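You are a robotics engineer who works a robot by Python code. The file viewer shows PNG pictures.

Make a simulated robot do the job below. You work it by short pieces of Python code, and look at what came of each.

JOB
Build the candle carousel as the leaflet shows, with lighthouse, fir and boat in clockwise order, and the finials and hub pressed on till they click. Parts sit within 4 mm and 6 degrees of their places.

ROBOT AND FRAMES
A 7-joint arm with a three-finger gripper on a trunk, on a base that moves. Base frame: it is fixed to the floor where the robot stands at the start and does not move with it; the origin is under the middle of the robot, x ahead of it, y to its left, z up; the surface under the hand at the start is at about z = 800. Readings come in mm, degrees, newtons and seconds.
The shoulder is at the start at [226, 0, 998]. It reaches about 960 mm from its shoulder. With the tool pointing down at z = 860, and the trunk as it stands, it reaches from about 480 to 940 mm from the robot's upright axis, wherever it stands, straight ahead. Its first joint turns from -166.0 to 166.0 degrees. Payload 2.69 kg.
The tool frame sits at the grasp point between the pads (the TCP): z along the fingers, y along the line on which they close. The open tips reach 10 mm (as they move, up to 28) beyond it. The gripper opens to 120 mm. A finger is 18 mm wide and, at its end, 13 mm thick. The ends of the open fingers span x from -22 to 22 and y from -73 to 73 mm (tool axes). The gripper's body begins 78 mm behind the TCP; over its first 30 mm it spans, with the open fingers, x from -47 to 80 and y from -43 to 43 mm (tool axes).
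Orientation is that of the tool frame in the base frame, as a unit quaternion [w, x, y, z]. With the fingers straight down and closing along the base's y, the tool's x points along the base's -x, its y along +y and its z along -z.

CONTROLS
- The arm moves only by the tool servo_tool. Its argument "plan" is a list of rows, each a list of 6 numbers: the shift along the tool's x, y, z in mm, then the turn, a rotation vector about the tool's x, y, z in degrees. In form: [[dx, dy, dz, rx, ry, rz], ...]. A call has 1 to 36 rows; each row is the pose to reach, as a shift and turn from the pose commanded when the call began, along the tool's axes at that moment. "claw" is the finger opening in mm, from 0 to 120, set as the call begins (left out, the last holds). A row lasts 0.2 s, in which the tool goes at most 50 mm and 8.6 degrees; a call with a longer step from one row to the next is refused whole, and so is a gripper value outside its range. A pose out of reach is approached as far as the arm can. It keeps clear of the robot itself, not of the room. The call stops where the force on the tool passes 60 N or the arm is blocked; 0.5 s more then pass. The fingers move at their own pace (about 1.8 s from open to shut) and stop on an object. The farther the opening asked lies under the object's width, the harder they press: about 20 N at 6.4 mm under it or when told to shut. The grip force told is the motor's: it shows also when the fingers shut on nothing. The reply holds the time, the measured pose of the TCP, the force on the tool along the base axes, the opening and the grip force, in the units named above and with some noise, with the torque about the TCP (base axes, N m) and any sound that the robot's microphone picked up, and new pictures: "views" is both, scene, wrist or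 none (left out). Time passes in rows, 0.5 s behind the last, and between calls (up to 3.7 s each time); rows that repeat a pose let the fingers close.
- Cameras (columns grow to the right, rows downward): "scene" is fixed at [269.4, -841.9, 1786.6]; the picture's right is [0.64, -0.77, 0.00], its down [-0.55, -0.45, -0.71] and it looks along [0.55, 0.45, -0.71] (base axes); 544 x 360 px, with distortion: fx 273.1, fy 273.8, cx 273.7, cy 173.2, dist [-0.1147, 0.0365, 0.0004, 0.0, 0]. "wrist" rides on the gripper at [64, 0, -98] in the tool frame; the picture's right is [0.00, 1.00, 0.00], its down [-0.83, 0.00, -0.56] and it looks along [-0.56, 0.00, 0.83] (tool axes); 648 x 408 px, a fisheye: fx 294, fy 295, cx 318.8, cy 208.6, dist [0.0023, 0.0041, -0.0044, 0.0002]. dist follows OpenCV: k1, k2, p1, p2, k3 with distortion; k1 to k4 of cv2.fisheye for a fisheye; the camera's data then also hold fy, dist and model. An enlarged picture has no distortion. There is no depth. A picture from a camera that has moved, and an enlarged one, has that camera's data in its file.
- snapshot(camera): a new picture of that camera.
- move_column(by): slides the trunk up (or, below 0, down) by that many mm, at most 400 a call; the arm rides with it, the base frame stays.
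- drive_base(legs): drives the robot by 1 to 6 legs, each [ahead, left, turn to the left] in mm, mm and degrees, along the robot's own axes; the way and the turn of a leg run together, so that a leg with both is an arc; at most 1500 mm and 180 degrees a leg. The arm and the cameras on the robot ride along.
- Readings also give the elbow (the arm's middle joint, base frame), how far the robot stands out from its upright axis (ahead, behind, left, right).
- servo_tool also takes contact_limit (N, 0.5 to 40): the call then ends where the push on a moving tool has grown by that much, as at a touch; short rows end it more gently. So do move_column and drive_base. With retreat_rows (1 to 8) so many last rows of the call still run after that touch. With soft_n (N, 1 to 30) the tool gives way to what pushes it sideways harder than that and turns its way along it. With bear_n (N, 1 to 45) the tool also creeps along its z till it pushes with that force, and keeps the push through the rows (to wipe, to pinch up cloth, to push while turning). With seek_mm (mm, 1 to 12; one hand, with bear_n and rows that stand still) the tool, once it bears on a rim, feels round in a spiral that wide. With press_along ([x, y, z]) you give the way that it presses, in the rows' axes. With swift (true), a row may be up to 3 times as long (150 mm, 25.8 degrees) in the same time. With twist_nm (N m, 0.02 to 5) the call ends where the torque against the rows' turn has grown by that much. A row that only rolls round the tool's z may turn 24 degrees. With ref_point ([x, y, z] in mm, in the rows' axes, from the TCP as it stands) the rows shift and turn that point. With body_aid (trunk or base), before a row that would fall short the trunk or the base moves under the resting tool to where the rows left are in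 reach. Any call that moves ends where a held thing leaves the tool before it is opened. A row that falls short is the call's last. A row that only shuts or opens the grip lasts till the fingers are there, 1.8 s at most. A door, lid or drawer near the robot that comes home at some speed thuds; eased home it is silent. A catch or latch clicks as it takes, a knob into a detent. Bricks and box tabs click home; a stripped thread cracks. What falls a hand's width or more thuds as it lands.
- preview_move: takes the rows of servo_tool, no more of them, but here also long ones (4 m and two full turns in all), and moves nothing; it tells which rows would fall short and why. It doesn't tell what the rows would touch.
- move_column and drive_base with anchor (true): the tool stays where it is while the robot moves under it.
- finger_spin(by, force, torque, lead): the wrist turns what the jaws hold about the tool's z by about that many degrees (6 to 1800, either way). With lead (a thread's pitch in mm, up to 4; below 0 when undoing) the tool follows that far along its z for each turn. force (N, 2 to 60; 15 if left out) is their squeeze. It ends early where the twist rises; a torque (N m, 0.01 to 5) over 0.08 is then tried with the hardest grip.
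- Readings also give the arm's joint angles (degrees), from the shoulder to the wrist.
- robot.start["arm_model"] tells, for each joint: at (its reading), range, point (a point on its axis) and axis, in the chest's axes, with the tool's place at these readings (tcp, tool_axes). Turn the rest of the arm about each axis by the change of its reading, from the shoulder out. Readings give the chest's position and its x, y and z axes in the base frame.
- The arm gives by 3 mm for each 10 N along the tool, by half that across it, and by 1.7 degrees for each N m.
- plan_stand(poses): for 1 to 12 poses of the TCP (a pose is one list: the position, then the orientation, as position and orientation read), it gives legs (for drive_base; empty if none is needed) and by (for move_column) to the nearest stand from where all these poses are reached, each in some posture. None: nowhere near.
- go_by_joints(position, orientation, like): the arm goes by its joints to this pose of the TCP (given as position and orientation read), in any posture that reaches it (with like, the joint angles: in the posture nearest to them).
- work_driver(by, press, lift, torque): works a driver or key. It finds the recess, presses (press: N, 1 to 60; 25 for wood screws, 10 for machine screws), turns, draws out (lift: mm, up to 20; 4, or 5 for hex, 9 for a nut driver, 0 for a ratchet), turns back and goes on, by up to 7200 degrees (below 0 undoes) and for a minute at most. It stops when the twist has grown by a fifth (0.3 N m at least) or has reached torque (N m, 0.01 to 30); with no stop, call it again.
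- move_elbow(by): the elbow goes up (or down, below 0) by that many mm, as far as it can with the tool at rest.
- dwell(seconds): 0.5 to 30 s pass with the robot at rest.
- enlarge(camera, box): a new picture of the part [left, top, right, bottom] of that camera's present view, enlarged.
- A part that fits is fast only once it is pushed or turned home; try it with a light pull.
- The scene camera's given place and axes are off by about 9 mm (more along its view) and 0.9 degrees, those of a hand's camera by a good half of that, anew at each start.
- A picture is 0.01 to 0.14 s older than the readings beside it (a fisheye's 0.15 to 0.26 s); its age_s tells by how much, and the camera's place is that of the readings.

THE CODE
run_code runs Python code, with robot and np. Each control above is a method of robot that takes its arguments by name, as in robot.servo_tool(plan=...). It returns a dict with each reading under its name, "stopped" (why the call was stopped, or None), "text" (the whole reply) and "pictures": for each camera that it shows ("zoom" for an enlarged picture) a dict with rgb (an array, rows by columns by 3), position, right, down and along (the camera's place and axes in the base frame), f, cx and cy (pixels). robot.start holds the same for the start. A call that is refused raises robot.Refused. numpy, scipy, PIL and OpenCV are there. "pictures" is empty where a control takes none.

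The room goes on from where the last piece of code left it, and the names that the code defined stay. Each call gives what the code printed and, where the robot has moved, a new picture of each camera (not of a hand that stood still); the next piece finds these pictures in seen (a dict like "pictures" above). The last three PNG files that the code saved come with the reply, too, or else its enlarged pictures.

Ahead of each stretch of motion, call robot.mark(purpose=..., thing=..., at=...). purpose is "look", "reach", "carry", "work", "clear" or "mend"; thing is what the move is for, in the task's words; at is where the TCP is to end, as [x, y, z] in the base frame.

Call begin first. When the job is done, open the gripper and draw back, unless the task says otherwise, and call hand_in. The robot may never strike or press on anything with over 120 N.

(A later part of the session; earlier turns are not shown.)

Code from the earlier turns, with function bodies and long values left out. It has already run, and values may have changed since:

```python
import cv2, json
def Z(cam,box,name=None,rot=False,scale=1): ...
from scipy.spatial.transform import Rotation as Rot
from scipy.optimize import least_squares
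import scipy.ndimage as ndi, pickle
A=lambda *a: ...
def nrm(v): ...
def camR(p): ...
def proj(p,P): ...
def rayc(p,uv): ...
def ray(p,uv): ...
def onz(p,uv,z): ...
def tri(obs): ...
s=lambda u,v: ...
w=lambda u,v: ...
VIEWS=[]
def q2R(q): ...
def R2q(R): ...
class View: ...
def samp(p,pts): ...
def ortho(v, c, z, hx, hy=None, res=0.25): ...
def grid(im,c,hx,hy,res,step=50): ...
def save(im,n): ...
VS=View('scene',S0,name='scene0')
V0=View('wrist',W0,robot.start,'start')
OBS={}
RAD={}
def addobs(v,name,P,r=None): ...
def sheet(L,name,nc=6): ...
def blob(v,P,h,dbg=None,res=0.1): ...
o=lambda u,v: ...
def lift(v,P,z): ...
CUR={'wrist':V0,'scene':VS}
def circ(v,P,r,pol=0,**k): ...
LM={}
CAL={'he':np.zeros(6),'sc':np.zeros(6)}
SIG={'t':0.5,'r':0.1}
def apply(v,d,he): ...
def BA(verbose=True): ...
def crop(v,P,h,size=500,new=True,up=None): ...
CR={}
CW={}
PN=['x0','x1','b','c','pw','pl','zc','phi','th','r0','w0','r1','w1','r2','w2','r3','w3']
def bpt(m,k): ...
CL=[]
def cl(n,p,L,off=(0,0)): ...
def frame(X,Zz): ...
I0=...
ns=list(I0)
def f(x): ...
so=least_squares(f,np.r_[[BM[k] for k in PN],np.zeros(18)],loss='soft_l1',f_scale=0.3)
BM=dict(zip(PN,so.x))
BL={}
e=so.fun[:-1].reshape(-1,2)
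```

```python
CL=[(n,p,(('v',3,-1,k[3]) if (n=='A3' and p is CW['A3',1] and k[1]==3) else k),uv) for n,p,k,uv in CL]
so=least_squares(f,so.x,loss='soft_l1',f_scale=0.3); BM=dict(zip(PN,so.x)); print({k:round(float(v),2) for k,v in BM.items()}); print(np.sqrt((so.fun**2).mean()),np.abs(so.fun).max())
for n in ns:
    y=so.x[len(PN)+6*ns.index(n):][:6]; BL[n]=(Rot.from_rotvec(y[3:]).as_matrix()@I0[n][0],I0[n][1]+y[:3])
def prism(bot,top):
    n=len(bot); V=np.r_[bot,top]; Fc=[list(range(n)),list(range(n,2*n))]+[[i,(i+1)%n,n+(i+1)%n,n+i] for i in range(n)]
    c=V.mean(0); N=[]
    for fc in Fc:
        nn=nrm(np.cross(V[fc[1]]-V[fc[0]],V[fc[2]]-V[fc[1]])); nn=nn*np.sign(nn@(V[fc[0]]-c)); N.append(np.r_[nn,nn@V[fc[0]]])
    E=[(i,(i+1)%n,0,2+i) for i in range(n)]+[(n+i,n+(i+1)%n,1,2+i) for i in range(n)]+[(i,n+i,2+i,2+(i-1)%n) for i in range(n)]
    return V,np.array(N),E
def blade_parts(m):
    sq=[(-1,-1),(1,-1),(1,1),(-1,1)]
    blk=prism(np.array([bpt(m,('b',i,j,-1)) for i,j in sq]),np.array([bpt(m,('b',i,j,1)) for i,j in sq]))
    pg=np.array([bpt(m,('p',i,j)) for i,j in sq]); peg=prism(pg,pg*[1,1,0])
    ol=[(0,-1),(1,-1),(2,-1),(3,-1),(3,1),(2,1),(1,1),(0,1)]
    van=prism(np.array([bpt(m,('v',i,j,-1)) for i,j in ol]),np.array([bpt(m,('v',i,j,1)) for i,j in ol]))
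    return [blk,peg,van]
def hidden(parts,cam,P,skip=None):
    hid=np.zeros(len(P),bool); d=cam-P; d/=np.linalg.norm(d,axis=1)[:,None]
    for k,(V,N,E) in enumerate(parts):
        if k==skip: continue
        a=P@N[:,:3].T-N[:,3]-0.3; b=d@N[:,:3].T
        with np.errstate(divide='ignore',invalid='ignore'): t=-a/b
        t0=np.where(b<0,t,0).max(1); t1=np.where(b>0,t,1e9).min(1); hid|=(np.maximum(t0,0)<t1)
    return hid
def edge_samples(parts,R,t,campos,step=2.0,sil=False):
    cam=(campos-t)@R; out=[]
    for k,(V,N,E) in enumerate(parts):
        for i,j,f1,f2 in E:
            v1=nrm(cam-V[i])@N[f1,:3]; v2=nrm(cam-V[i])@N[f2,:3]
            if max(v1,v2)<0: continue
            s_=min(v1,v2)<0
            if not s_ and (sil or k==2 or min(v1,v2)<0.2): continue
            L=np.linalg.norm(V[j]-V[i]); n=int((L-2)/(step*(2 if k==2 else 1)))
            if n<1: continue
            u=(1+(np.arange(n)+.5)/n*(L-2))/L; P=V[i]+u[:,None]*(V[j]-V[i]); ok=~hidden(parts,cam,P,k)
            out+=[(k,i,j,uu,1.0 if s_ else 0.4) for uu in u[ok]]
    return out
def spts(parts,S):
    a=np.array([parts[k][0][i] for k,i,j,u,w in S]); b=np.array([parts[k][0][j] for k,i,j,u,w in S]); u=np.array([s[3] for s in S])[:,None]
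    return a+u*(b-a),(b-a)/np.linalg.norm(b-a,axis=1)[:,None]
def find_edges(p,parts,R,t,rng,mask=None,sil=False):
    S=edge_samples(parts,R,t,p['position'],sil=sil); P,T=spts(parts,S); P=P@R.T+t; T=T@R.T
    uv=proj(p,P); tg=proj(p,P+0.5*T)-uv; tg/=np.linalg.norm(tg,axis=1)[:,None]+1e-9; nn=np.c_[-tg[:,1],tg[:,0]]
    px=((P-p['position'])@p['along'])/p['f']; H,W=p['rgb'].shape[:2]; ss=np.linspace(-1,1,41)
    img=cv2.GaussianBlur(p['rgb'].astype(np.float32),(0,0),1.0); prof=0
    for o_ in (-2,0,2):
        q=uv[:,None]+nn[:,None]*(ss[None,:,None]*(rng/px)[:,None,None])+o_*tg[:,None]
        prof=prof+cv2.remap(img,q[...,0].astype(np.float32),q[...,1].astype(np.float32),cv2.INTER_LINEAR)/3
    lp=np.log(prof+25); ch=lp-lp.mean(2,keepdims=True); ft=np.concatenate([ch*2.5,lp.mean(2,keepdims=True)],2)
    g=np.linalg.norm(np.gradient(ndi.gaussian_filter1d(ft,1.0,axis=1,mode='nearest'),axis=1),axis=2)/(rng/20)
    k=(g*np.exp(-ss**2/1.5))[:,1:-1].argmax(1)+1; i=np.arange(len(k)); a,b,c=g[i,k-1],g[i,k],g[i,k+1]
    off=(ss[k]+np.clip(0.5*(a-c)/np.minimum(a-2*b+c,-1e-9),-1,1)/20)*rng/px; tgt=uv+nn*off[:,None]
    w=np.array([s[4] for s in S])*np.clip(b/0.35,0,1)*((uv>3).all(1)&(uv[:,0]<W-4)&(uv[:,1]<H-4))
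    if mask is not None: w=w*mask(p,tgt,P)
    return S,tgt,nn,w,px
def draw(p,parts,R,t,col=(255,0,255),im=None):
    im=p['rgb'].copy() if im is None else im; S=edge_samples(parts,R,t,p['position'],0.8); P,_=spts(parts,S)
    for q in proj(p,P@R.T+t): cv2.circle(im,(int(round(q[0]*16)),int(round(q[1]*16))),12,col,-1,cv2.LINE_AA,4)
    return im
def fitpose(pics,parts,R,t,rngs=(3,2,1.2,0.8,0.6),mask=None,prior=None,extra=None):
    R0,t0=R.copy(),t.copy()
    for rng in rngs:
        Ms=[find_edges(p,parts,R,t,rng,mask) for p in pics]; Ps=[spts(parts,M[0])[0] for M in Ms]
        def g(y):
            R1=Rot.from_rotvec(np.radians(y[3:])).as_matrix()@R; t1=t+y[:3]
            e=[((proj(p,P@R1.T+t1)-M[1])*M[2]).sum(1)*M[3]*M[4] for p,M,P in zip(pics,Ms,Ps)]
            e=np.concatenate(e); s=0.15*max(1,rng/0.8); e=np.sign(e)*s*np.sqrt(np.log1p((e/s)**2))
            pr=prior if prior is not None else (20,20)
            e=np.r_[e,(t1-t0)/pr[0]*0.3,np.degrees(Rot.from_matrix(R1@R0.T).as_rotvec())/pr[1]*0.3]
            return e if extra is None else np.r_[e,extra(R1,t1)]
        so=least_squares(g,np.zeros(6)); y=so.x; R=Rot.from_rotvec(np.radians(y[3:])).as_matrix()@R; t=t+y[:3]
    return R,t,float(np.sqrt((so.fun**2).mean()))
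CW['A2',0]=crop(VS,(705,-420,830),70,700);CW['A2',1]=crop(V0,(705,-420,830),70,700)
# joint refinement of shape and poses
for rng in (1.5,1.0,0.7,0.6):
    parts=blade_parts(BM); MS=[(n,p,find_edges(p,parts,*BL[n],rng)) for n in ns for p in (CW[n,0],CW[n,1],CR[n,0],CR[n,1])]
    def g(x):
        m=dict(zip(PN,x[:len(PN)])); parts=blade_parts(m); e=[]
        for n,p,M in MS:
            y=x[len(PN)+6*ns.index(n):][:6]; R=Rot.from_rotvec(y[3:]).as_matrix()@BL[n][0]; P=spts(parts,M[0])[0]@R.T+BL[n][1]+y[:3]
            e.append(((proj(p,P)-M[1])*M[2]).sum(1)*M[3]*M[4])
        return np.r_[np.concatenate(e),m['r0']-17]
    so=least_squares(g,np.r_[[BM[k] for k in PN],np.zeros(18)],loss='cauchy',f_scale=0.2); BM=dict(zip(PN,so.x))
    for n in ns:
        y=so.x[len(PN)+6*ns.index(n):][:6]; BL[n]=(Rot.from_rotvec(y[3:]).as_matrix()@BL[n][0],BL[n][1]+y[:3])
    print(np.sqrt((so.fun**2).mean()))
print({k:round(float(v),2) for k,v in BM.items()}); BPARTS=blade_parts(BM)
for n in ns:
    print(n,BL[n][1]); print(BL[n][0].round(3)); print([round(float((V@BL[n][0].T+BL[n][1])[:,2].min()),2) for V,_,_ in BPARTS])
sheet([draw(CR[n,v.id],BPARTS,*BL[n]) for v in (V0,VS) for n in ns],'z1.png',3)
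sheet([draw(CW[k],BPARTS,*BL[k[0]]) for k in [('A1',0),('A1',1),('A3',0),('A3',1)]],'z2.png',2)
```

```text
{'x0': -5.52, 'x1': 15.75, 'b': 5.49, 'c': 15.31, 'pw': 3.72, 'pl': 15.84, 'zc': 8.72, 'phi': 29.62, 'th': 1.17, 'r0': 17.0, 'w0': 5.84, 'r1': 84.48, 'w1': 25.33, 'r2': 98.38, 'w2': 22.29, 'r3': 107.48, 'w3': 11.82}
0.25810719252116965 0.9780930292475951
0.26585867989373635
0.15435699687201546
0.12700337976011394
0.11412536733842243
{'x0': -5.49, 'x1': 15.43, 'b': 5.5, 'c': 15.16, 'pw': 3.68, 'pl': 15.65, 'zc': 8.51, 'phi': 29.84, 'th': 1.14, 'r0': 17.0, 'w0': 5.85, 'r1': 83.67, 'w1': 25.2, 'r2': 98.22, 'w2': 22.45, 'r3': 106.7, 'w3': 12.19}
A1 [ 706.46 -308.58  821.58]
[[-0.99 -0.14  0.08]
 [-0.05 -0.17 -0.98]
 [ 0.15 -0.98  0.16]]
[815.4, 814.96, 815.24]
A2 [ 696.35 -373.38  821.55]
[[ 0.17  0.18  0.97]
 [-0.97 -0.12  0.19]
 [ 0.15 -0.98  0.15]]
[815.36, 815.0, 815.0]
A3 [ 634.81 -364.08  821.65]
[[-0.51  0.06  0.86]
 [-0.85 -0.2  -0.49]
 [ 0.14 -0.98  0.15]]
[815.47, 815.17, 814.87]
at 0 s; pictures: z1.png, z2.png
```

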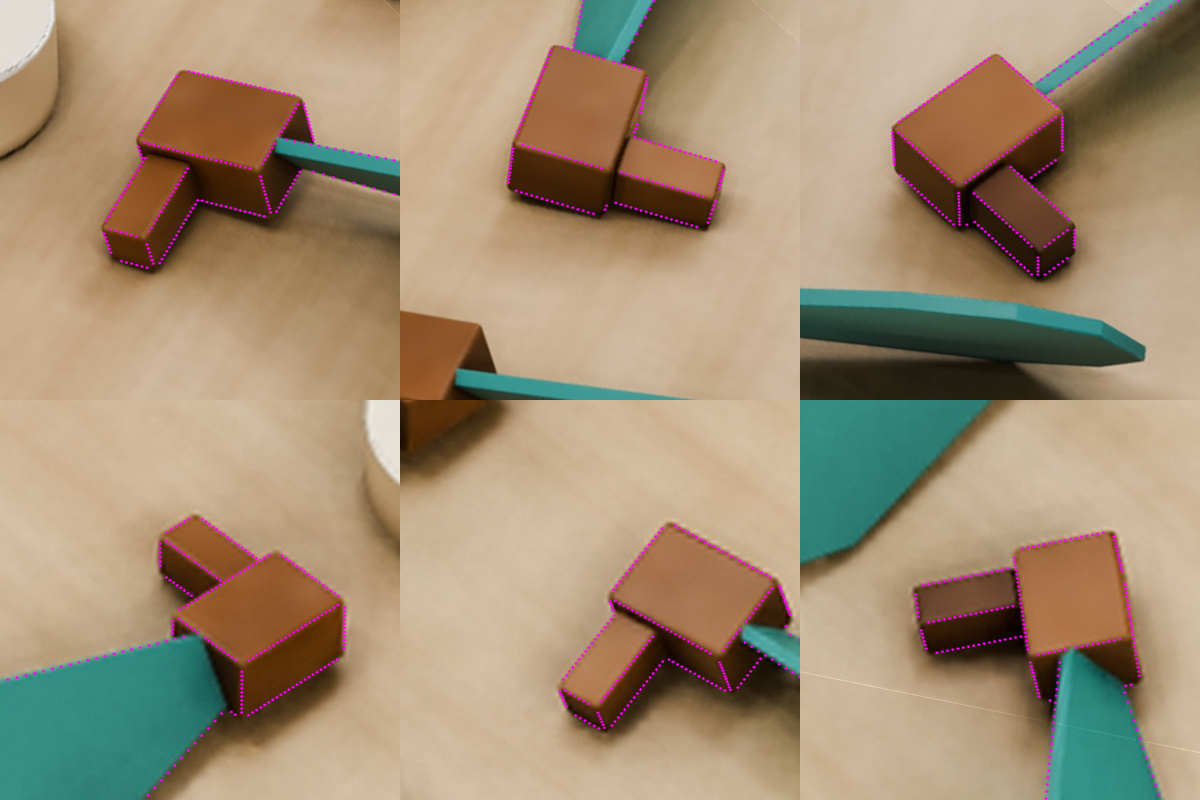

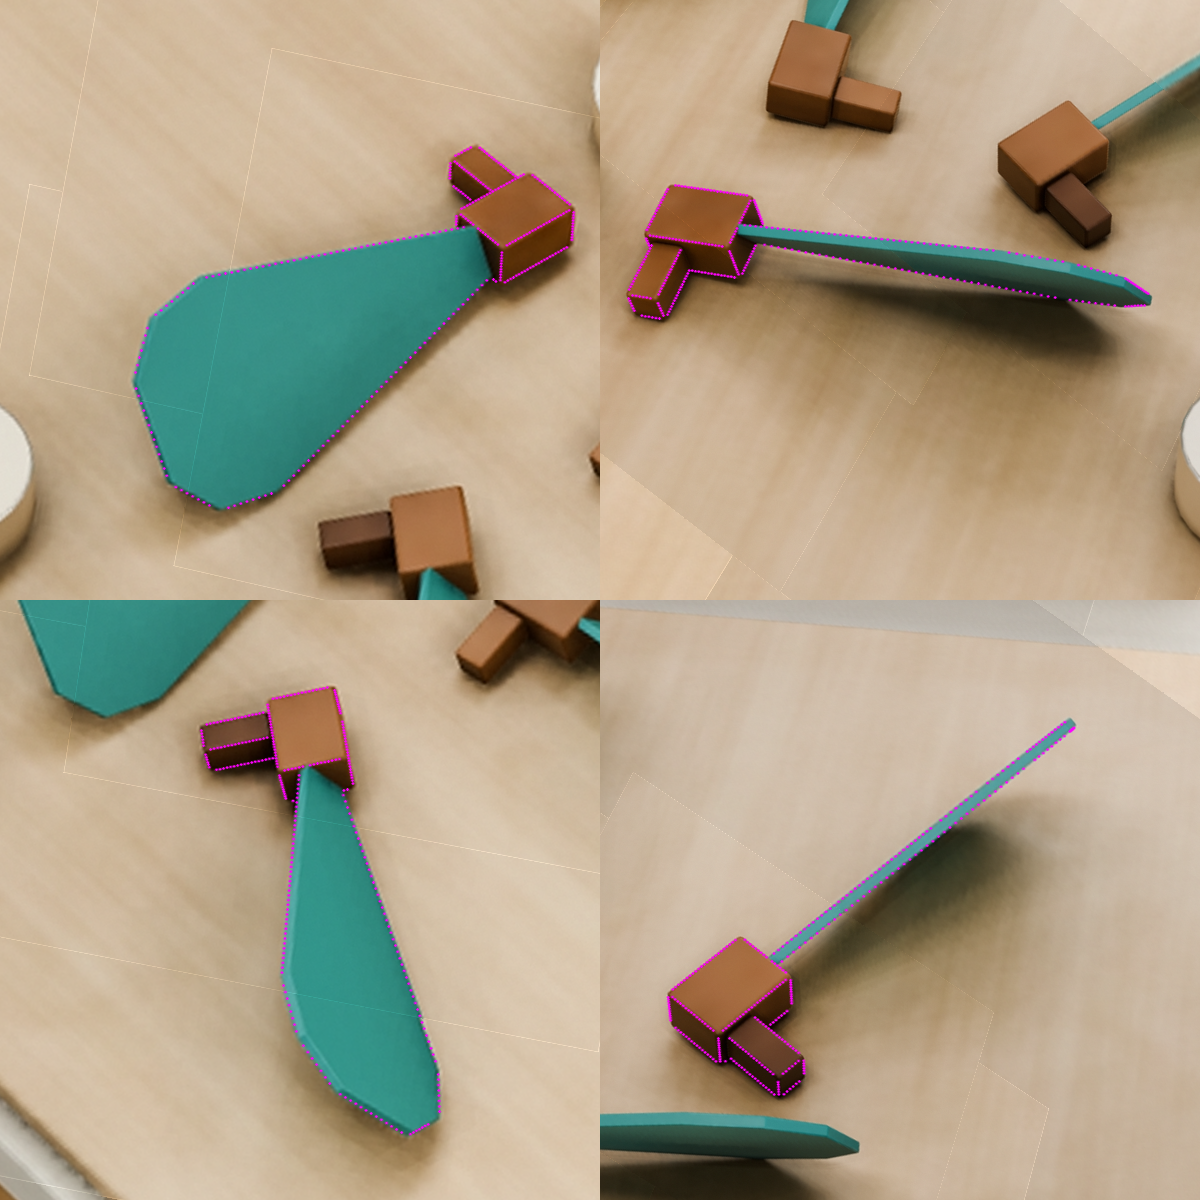

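```python
ZT=815.1
def ontable(R,t): return [ (min((V@R.T+t)[:,2].min() for V,_,_ in BPARTS[1:2])-ZT)*3, ((BPARTS[2][0]@R.T+t)[:,2].min()-ZT)*3]
def clickpose(p,L,R,t,off=(0,0),extra=None):
    def g(y):
        R1=Rot.from_rotvec(y[3:]).as_matrix()@R; t1=t+y[:3]
        e=np.concatenate([(proj(p,t1+R1@bpt(BM,k))[0]-(np.array(uv)-off))*np.linalg.norm(t1-p['position'])/p['f'] for k,uv in L])
        return e if extra is None else np.r_[e,extra(R1,t1)]
    so=least_squares(g,np.zeros(6),loss='soft_l1',f_scale=.5); y=so.x; print('click rms',np.sqrt((so.fun**2).mean()))
    return Rot.from_rotvec(y[3:]).as_matrix()@R,t+y[:3]
R,t=clickpose(CW['B1',1],[(('b',-1,-1,1),(56,378)),(('b',1,-1,1),(151,337)),(('b',1,-1,-1),(167,402)),(('b',-1,-1,-1),(79,444)),(('b',-1,1,1),(38,365)),(('p',1,-1),(134,489)),(('v',3,-1,1),(528,236)),(('v',3,1,1),(466,175)),(('v',2,-1,1),(527,281)),(('v',1,-1,1),(485,314))],frame([1,0,0],[0,1,1]),A(578,185,828),extra=ontable)
BL['B1']=fitpose([CW['B1',1],CR['B1',1]],BPARTS,R,t,extra=ontable)[:2]
CW['B2',0]=crop(VS,(940,-400,822),70,600)
R,t=clickpose(CW['B3',0],[(('b',1,-1,-1),(974,393)),(('b',-1,-1,-1),(1043,443)),(('b',-1,-1,1),(1003,481)),(('b',1,-1,1),(934,428)),(('b',-1,1,1),(996,508)),(('p',1,-1),(1053,395)),(('p',-1,-1),(1078,414)),(('v',1,-1,1),(776,169)),(('v',2,-1,1),(723,146))],frame([.5,1,0],[-1,.5,0]),A(1020,-460,821),(600,0),extra=ontable)
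BL['B3']=fitpose([CW['B3',0]],BPARTS,R,t,extra=ontable)[:2]
R,t=clickpose(CR['B2',0],[(('b',-1,-1,1),(574,215)),(('b',1,-1,1),(666,150)),(('b',1,-1,-1),(703,234)),(('b',-1,-1,-1),(611,302)),(('b',-1,1,1),(523,215)),(('b',-1,1,-1),(561,303))],BL['B1'][0],A(900,-392,828),(400,0),extra=ontable)
BL['B2']=fitpose([CW['B2',0],CR['B2',0]],BPARTS,R,t,extra=ontable)[:2]
for n in ['B1','B2','B3']:
    print(n,BL[n][1]); print(BL[n][0].round(3)); print([round(float((V@BL[n][0].T+BL[n][1])[:,2].min()),2) for V,_,_ in BPARTS])
sheet([draw(CW[k],BPARTS,*BL[k[0]]) for k in [('B1',1),('B2',0),('B3',0)]],'z1.png',2)
```

```text
click rms 4.415556089761129
click rms 0.3846985488554874
click rms 0.2446298432675567
B1 [572.83 183.07 830.51]
[[ 0.98 -0.11  0.15]
 [ 0.    0.82  0.57]
 [-0.19 -0.56  0.81]]
[824.52, 815.1, 815.08]
B2 [ 881.87 -406.54  830.13]
[[ 0.98 -0.01  0.21]
 [-0.12  0.8   0.59]
 [-0.18 -0.6   0.78]]
[824.08, 815.1, 815.1]
B3 [1029.54 -469.48  821.71]
[[ 0.2  -0.13 -0.97]
 [ 0.97  0.17  0.18]
 [ 0.14 -0.98  0.16]]
[815.54, 815.08, 815.12]
at 0 s; pictures: z1.png
```

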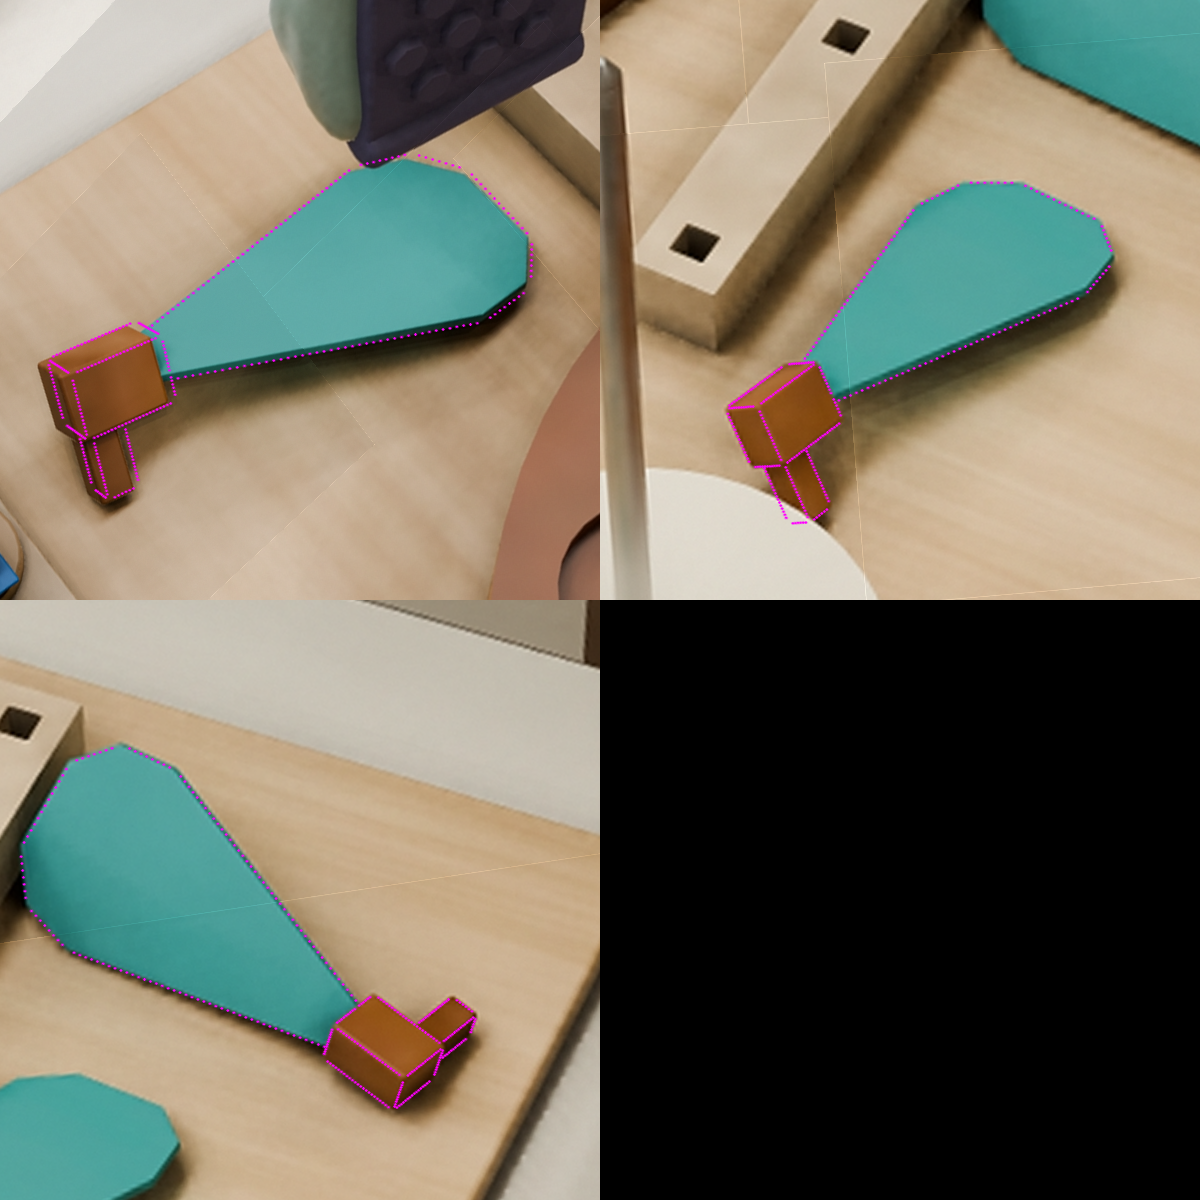

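```python
AM=robot.start['arm_model']; QA=np.array(AM['at']); QR=np.array(AM['range']); AP=np.array(AM['point']); AX=np.array([nrm(a) for a in AM['axis']])
T0=np.array(AM['tcp']); RT0=np.array(AM['tool_axes']).T
def fk(q,full=False):
    R=np.eye(3); t=np.zeros(3); Ps=[]; As=[]
    for i in range(7):
        Ps.append(R@AP[i]+t); As.append(R@AX[i]); Ri=cv2.Rodrigues(AX[i]*np.radians(q[i]-QA[i]))[0]
        t=t+R@(AP[i]-Ri@AP[i]); R=R@Ri
    return (R@RT0,R@T0+t,np.array(Ps),np.array(As)) if full else (R@RT0,R@T0+t)
print(fk(QA,True)[2])
print(np.linalg.norm(AP[3]-AP[1]),np.linalg.norm(AP[5]-AP[3]),np.linalg.norm(T0-AP[5]))
a=Z('wrist',[70,170,200,380]); b=Z('wrist',[430,145,590,380])
save(np.hstack([a['rgb'],b['rgb']]),'z1.png'); FA,FB=a,b
save(crop(VS,(573,10,1130),150,800)['rgb'],'z2.png')
```

```text
[[ 100.     0.   100. ]
 [ 100.     0.     0. ]
 [ 139.6  -86.2   51.6]
 [ 254.8 -266.6  189.2]
 [ 330.1 -191.3  245.5]
 [ 448.    10.2  319.2]
 [ 448.    10.2  249.2]]
361.7115425307852 361.72431491399635 235.40002124044082
at 0 s; pictures: z1.png, z2.png
```

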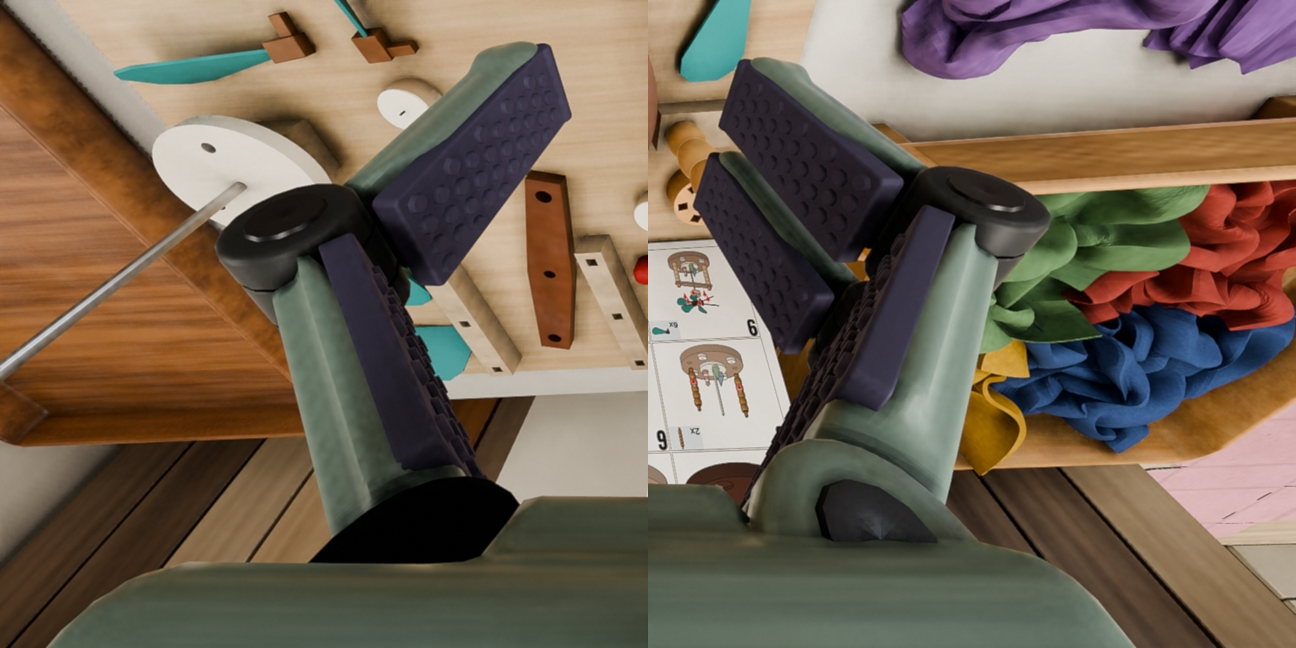

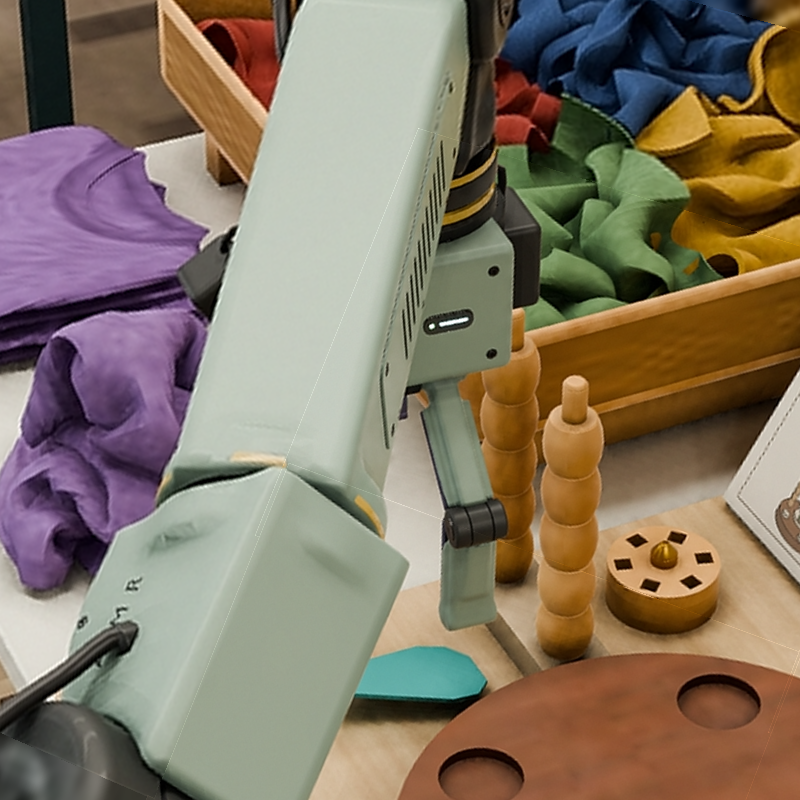

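```python
Rt=q2R(robot.start['orientation']); Pt=np.array(robot.start['position'])
def onplane(p,uv,n,d):
    r_=ray(p,uv); t=(d-p['position']@n)/(r_@n); return p['position']+r_*t[:,None]
for p,L,y in ((FA,[(548,44),(571,115),(377,208),(432,286)],-60),(FB,[(741-648,60),(719-648,124),(712-648,153),(693-648,200),(902-648,180),(846-648,265),(832-648,300),(790-648,355)],60)):
    pp=V0.pic(p); n=Rt[:,1]; print((onplane(pp,L,n,n@Pt+y)-Pt)@Rt)
print((V0.t-Pt)@Rt, (V0.t0-Pt)@Rt); print((Rt.T@V0.R0).round(4).tolist())
```

```text
[[  7.23 -60.     7.11]
 [-10.41 -60.     7.47]
 [  9.57 -60.   -42.37]
 [ -7.03 -60.   -41.22]]
[[ 19.15  60.     8.36]
 [  1.73  60.     9.03]
 [ -6.33  60.     8.01]
 [-23.5   60.     9.94]
 [ 21.97  60.   -41.66]
 [  4.16  60.   -40.93]
 [ -3.09  60.   -42.02]
 [-20.81  60.   -40.48]]
[ 62.84   0.52 -97.35] [ 63.1   0.8 -97.5]
[[0.0052, -0.8313, -0.5558], [1.0, 0.0041, 0.0032], [-0.0003, -0.5558, 0.8313]]
at 0 s; pictures: none, as the robot has not moved
```

```python
from scipy.spatial.transform import Slerp
ST={'R':Rt.copy(),'t':Pt.copy(),'r':robot.start}; LOG=[]
def Rz(a): return Rot.from_euler('z',a,degrees=True).as_matrix()
def Rv(ax,a): return Rot.from_rotvec(nrm(ax)*np.radians(a)).as_matrix()
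RD=np.diag([-1.,1,-1])
def down(yaw=0): return Rz(yaw)@RD
def ang(Ra,Rb): return np.degrees(Rot.from_matrix(Ra.T@Rb).magnitude())
def path(wps,v=42,w=7.8,blend=35,start=None,endslow=1.0):
    R0,t0=start or (ST['R'],ST['t']); Ps=[np.array(t0,float)]+[np.array(p,float) for p,_ in wps]; Rs=[R0]
    for _,R in wps: Rs.append(Rs[-1] if R is None else R)
    n=len(Ps)-1; sl=Slerp(np.arange(n+1),Rot.from_matrix(Rs)); Ps=np.array(Ps); L=np.linalg.norm(np.diff(Ps,axis=0),axis=1)+1e-6
    lin=lambda u:np.stack([np.interp(u,np.arange(n+1),Ps[:,k]) for k in range(3)],-1)
    u=np.linspace(0,n,200*n+1); P=lin(u)
    for i in range(1,n):
        b=blend[i-1] if isinstance(blend,(list,tuple)) else blend
        a0=min(.5,b/L[i-1]); a1=min(.5,b/L[i]); m=(u>i-a0)&(u<i+a1); s=np.where(u[m]<i,(u[m]-i+a0)/a0/2,.5+(u[m]-i)/a1/2)[:,None]
        P[m]=(1-s)**2*lin(i-a0)+2*s*(1-s)*Ps[i]+s*s*lin(i+a1)
    Q=sl(u); ds=np.maximum(np.linalg.norm(np.diff(P,axis=0),axis=1)/v,np.degrees((Q[:-1].inv()*Q[1:]).magnitude())/w)+1e-9
    s=np.r_[0,np.cumsum(ds)]; S=s[-1]; sm=(s[1:]+s[:-1])/2
    sp=np.minimum(1,np.minimum(np.sqrt(2*sm/1.6),np.sqrt(2*(S-sm)/(2.2*endslow)))); T=np.r_[0,np.cumsum(ds/sp)]; N=max(1,int(np.ceil(T[-1])))
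    uu=np.interp(np.arange(1,N+1)/N*T[-1],T,u); uu[-1]=n
    return [(np.array([np.interp(x,u,P[:,k]) for k in range(3)]),sl(x).as_matrix()) for x in uu]
def rows(poses,start=None):
    R0,t0=start or (ST['R'],ST['t'])
    return [[float(x) for x in np.r_[(p-t0)@R0,np.degrees(Rot.from_matrix(R0.T@R).as_rotvec())]] for p,R in poses]
def meas(r=None): r=r or ST['r']; return q2R(r['orientation']),np.array(r['position'],float)
def brief(r):
    print('t',r.get('clock'),'pos',r['position'],'F',r['wrist_force'],'T',r.get('torque'),'w',r['gripper_width'],'g',r['grip_force'],'q',r['joint angles'],'STOP:',r['stopped'])
    ex={k:v for k,v in r.items() if k not in robot.start and k!='pictures'}
    if ex: print('   ',ex)
def run(poses,claw=None,view=True,name='',**k):
    pl=rows(poses)
    if claw is not None: k['claw']=float(claw)
    if view: k['views']='wrist'
    r=robot.servo_tool(plan=pl,**k); Rm,tm=meas(r); ST['r']=r; LOG.append((name,poses[-1],{a:b for a,b in r.items() if a!='pictures'}))
    if r['stopped'] or 'bear_n' in k or 'soft_n' in k or np.linalg.norm(tm-poses[-1][0])>6: ST['R'],ST['t']=Rm,tm
    else: ST['t'],ST['R']=poses[-1][0].copy(),poses[-1][1].copy()
    brief(r); print('    rows',len(pl),'meas-cmd',tm-poses[-1][0],np.degrees(Rot.from_matrix(Rm@poses[-1][1].T).as_rotvec()))
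    CUR['wrist']=None; CUR['scene']=None
    if view: return newview(r,name)
def newview(r,name=''):
    v=View('wrist',r['pictures']['wrist'],r,name); v.R,v.t=apply(v,np.zeros(6),CAL['he']); CUR['wrist']=v; return v
def sceneview(name=''):
    r=robot.snapshot(camera='scene'); v=View('scene',r['pictures']['scene'],name=name); v.R,v.t=VS.R,VS.t; CUR['scene']=v; return v
def go(wps,claw=None,view=True,name='',v=42,w=7.8,blend=35,hold=0,endslow=1.0,**k):
    ps=path(wps,v,w,blend,endslow=endslow); ps+= [ps[-1]]*hold
    assert len(ps)<=36,len(ps)
    return run(ps,claw,view,name,**k)
def mark(p,thing,at): robot.mark(purpose=p,thing=thing,at=[float(x) for x in at])
def prev(wps,**k):
    ps=path(wps,**k); r=robot.preview_move(plan=rows(ps)[:36]); print(len(ps),r['text'])
tgt=A(539.3,40.1,915)
mark('reach','tealight',[539.3,40.1,850])
v=go([(tgt,RD)],claw=56,name='t1 hover')
print(ST['r']['text'])
Rm,tm=meas(); print((v.t0-tm)@Rm,(Rm.T@v.R0).round(4).tolist())
```

```text
t 1.6 pos [540.8, 41.7, 914.4] F [-0.2, -0.2, -0.5] T [-0.01, -0.01, 0.02] w 56.0 g 0.1 q [65.2, 110.2, -70.1, 133.1, -62.0, 90.1, -108.6] STOP: None
    {"joints allow a turn about the tool's z of": [50.0, -70.0]}
    rows 6 meas-cmd [ 1.5  1.6 -0.6] [-0.34  0.    0.  ]
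clock: 1.6
position: [540.8, 41.7, 914.4]
orientation: [0.0, 0.0, 1.0, -0.003]
wrist_force: [-0.2, -0.2, -0.5]
torque: [-0.01, -0.01, 0.02]
gripper_width: 56.0
grip_force: 0.1
joint angles: [65.2, 110.2, -70.1, 133.1, -62.0, 90.1, -108.6]
elbow: [395.4, -288.2, 1132.1]
joints allow a turn about the tool's z of: [50.0, -70.0]
trunk travel left (down, up): [-575.0, 38.0]
robot x, y, heading: [1.1, 2.5, -0.2]
stands out: [587.0, 306.0, 306.0, 357.0]
chest position: [126.8, 1.4, 997.1]
chest axes: [[1.0, 0.0, 0.0], [0.0, 1.0, 0.0], [0.0, 0.0, 1.0]]
[ 65.1   -1.08 -97.3 ] [[0.006, -0.831, -0.5562], [1.0, 0.0026, 0.0069], [-0.0043, -0.5562, 0.831]]
at 2 s; pictures: scene, wrist
```

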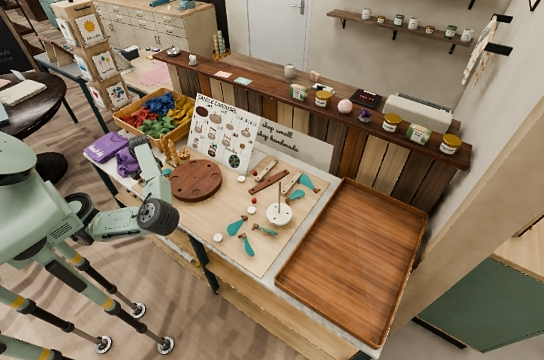

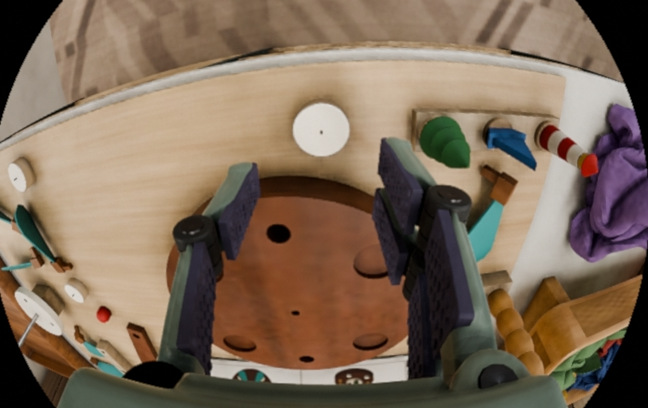

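```python
SPEC={'c':(4.03,1),'hn':(9.17,1),'hf':(9.17,1),'fl':(19.6,0),'fr':(19.6,0),'nl':(19.6,0),'nr':(19.6,0),'t1':(18.5,-1),'t2':(18.5,-1),'t3':(18.5,-1),'t4':(18.5,-1),'x1':(6.55,1),'x2':(5.15,1),'x3':(6.55,1),'p1':(4.3,1),'p2':(4.3,1),'p3':(4.3,1)}
def pnp(v,names,w=1.0):
    R0,t0=apply(v,np.zeros(6),CAL['he']); L=np.array([LM[n] for n in names]); U=np.array([OBS[v.id,n] for n in names])
    def g(d):
        R,t=apply(v,d,CAL['he']); q=(L-t)@R; ds=np.linalg.norm(q,axis=1)[:,None]
        return np.r_[((q/ds-U)*ds).ravel()/0.12,d[:3]/SIG['t']*w,d[3:]/SIG['r']*w]
    so=least_squares(g,np.zeros(6),loss='soft_l1',f_scale=2); v.d=so.x; v.R,v.t=apply(v,v.d,CAL['he']); return so.fun[:-6].reshape(-1,3)*0.12
def marks(v,names,D=None,name='z1.png',rng=None,quiet=False):
    D=[] if D is None else D; got=[]
    for n in names:
        if n in SPEC:
            r,pol=SPEC[n][:2]; P,rr,res=circ(v,LM[n],r,pol,dbg=D,rng=rng or (4 if r>8 else 3))
            ok=abs(rr-r)<0.05*r+0.15 and res<0.25
        else:
            if CUR[v.cam] is v and ((v.best(LM[n]+9*np.array([[1,1,0],[1,-1,0],[-1,1,0],[-1,-1,0]])) or {'f':0})['f']<900): v.zat(LM[n],20)
            P,rr=blob(v,LM[n],9,D); res=0; ok=8.2<rr<9.8; rr=None
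        if not quiet or not ok: print(' ',n,(P-LM[n])[:2],rr and round(rr,2),round(res,2),'' if ok else 'REJECTED')
        if ok: addobs(v,n,P,rr); got.append(n)
    if v.cam=='wrist' and len(got)>=2:
        e=pnp(v,got); print('  pnp d',v.d,'res',np.linalg.norm(e,axis=1))
    if name: sheet(D,name)
    return got
v.cmd=(ST['R'].copy(),ST['t'].copy()); V0.cmd=(Rt,Pt)
marks(v,['t1','hn','c','hf','fl','fr','t2','t4','p1'])
BA()
```

```text
t1 [-3.29  1.35] 18.04 0.05 
  hn [-5.49  2.13] 8.95 0.01 
  c [-0.53  0.42] 4.22 0.3 REJECTED
  hf [-0.78  0.06] 8.23 0.4 REJECTED
  fl [-3.31 -0.94] 20.24 0.41 REJECTED
  fr [1.42 0.29] 19.94 0.43 REJECTED
  t2 [ 1.95 -0.6 ] 18.0 0.25 REJECTED
  t4 [-1.77  0.57] 18.49 0.32 REJECTED
  p1 [ 0.45 -1.62] 4.91 0.25 REJECTED
  pnp d [ 0.97 -0.93  3.3  -0.35 -0.12 -0.05] res [0.05 0.12]
he [ 2.43 -0.18  2.27  0.19 -0.29 -0.26] +- [3.28 3.27 3.27 0.11 0.19 0.25]
sc [ -5.44 -13.05  10.    -0.82  -0.28   0.1 ]
z {'bar': 816.92, 'base': 839.25, 'plate0': 854.05, 'rack': 826.68, 'tea': 821.69} +- [3.75 3.67 3.68 3.73 3.73]
rms 0.068 worst [((0, 't4'), 0.23), ((0, 'x1'), 0.14), ((0, 'c'), 0.11), ((0, 'hf'), 0.11)]
 view 1 start [-0.3   0.25 -0.39  0.09  0.01  0.01]
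 view 2 t1 hover [ 0.32 -0.2   0.35 -0.07 -0.03 -0.02]
c [712.36  21.17 839.23] +- [3.5  3.55 3.67]
at 2 s; pictures: z1.png
```

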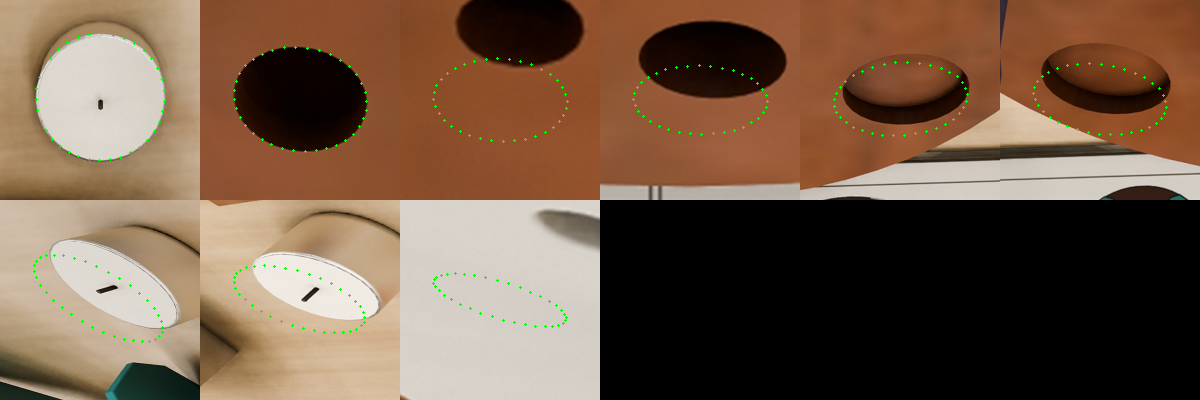

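```python
def respec():
    for n in SPEC:
        rr=[RAD[k]*np.linalg.norm(LM[n]-VIEWS[k[0]].t) for k in RAD if k[1]==n]
        if rr and n in LM: SPEC[n]=(float(np.median(rr)),SPEC[n][1])
respec()
marks(v,['t1','hn','c','hf','fl','fr','t2','t4','p1'],rng=2.5)
BA(); respec(); print({n:round(s[0],2) for n,s in SPEC.items()})
a=Z('wrist',[165,150,300,290]); b=Z('wrist',[350,130,490,290]); FA,FB=a,b
save(np.hstack([a['rgb'],b['rgb']]),'z2.png')
```

```text
t1 [0.01 0.01] 18.86 0.05 
  hn [-0.03  0.  ] 9.4 0.01 
  c [0.37 0.02] 4.17 0.02 
  hf [1.19 0.04] 9.42 0.02 
  fl [1.19 0.41] 20.1 0.03 
  fr [ 0.66 -0.07] 20.06 0.04 
  t2 [0.09 1.57] 18.79 0.23 
  t4 [ 1.01 -0.73] 18.33 0.05 
  p1 [-0.52  1.88] 4.31 0.06 
  pnp d [ 0.78  0.24  0.78  0.1  -0.14 -0.03] res [0.07 0.07 0.05 0.07 0.1  0.08 0.12 0.57 0.22]
he [ 2.78 -0.32  2.12  0.32 -0.3  -0.32] +- [3.27 3.27 3.27 0.09 0.18 0.24]
sc [ -4.59 -15.1   10.17  -0.81  -0.37   0.06]
z {'bar': 816.07, 'base': 838.51, 'plate0': 853.23, 'rack': 825.81, 'tea': 820.98} +- [3.57 3.52 3.53 3.55 3.56]
rms 0.109 worst [((2, 't4'), 0.52), ((0, 't4'), 0.27), ((0, 'x1'), 0.14), ((0, 't3'), 0.11)]
 view 1 start [-0.39  0.02 -0.47  0.01  0.07  0.01]
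 view 2 t1 hover [ 0.41  0.04  0.43  0.01 -0.09 -0.03]
c [712.09  21.54 838.49] +- [3.45 3.53 3.52]
{'c': 4.13, 'hn': 9.39, 'hf': 9.39, 'fl': 20.05, 'fr': 20.05, 'nl': 20.06, 'nr': 20.05, 't1': 18.93, 't2': 18.91, 't3': 19.0, 't4': 18.81, 'x1': 6.75, 'x2': 5.33, 'x3': 6.55, 'p1': 4.37, 'p2': 4.3, 'p3': 4.3}
at 2 s; pictures: z1.png, z2.png
```

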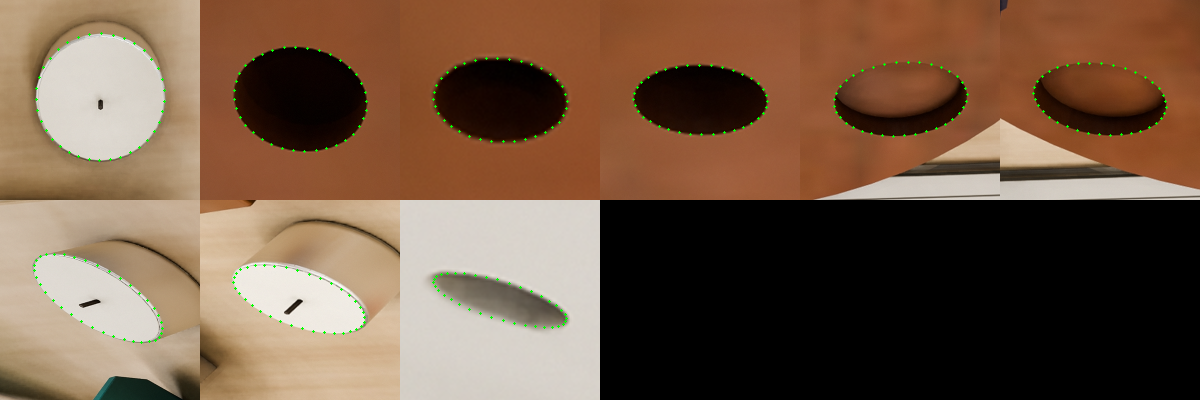

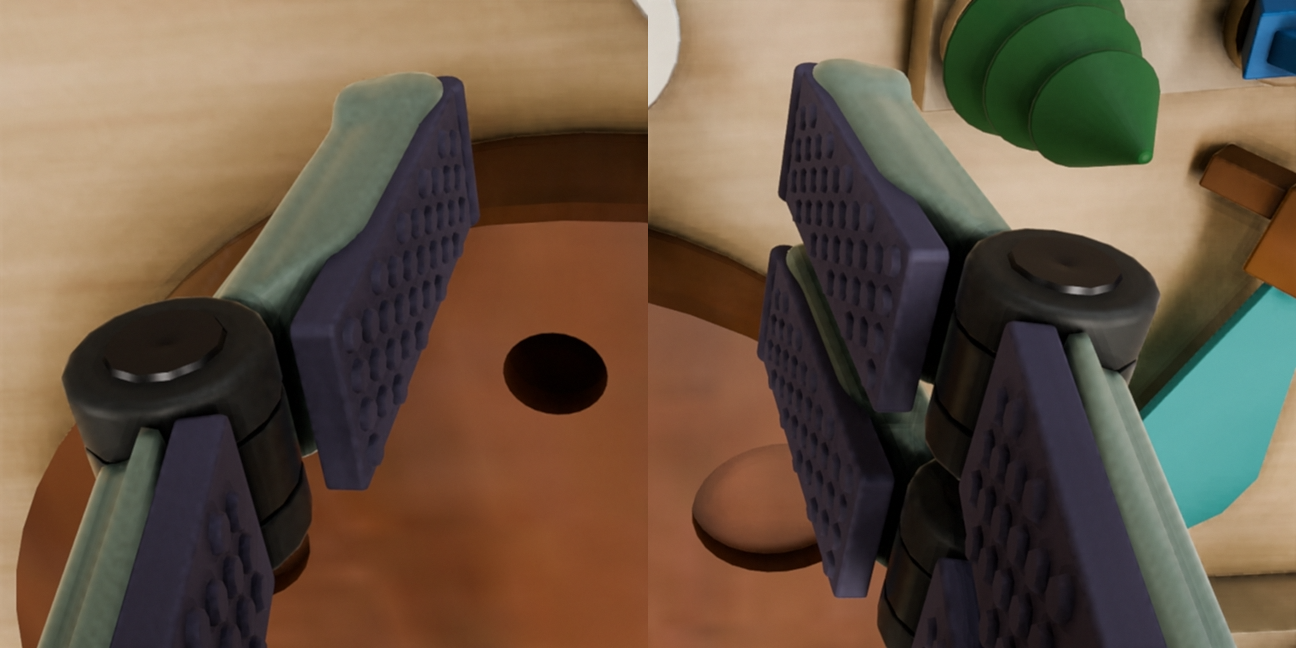

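```python
th_=np.arctan2(0.556,0.831); MG=np.array([[0,-np.cos(th_),-np.sin(th_)],[1,0,0],[0,-np.sin(th_),np.cos(th_)]]); mG=A(64,0,-98)
def mount(): return MG@Rot.from_rotvec(np.radians(CAL['he'][3:])).as_matrix(), mG+MG@CAL['he'][:3]
def tool(v):
    M,m=mount(); R=v.R@M.T; return R,v.t-R@m
FP=[]
for p,L in ((FA,[((461,80),9,-1,0),((479,222),-9,-1,0),((338,328),9,-1,1),((368,489),-9,-1,1)]),(FB,[((149,65),22,1,0),((131,196),4,1,0),((123,247),-4,1,0),((110,356),-22,1,0),((260,250),22,1,1),((226,411),4,1,1),((187,596),-22,1,1)])):
    for uv,x,sy,b in L: FP.append((rayc(p,uv)[0],x,sy*28,b,1))
for box,L in (([70,170,200,380],[((549,43),9,-1,0),((572,116),-9,-1,0),((376,208),9,-1,1),((432,287),-9,-1,1)]),([430,145,590,380],[((92,59),22,1,0),((70,125),4,1,0),((63,152),-4,1,0),((44,201),-22,1,0),((232,186),22,1,1),((186,252),4,1,1),((165,303),-4,1,1),((130,345),-22,1,1)])):
    p=Z('wrist',box)   # same intrinsics as the start enlargement
    for uv,x,sy,b in L: FP.append((rayc(p,uv)[0],x,sy*60,b,0))
def g(x,free):
    M=MG@Rot.from_rotvec(np.radians(x[3:6])).as_matrix(); e=[]
    for d,X,Y,b,k in FP:
        q=(A(X,Y,(10,x[6])[k]-b*x[7])-x[:3])@M; e.append(q-d*np.linalg.norm(q))
    return np.r_[np.concatenate(e),(x[3:6]-CAL['he'][3:])*free]
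for free in (0.01,3):
    so=least_squares(g,np.r_[mG,0,0,0,24,50],args=(free,),loss='soft_l1',f_scale=0.5); print(so.x,np.sqrt((so.fun**2).mean()))
print(mount()[1],CAL['he'])
print(so.fun[:-3].reshape(-1,3).T)
save(np.zeros((8,8,3),np.uint8),'z1.png')
```

```text
[ 63.11  -0.39 -96.14   1.07   0.46  -0.51  26.27  46.97] 0.6739374218236315
[ 64.23   1.25 -95.22   0.42  -0.22  -0.4   26.2   46.67] 0.6984162067662197
[ 63.09   2.78 -96.06] [ 2.78 -0.32  2.12  0.32 -0.3  -0.32]
[[-0.16 -0.21  0.48  1.03 -0.2  -0.08  0.07 -0.05 -0.99 -1.19 -1.45 -0.37 -0.45  1.71  1.58  0.2   0.36  0.07  0.48  0.07 -0.45  0.25 -0.22]
 [-0.27 -0.32  0.3   1.19 -0.63 -0.32 -0.01 -0.08 -0.01  0.76  1.39 -0.06 -0.04 -0.52  0.69 -0.7  -0.18 -0.21  1.2  -1.39  1.85 -1.32  2.02]
 [-0.08 -0.05  0.14  0.07 -0.11 -0.02 -0.02  0.01  0.32  0.27 -0.02 -0.2  -0.21  1.43  0.88 -0.24 -0.19 -0.03 -0.33  0.03 -0.07  0.22 -0.69]]
at 2 s; pictures: z1.png
```

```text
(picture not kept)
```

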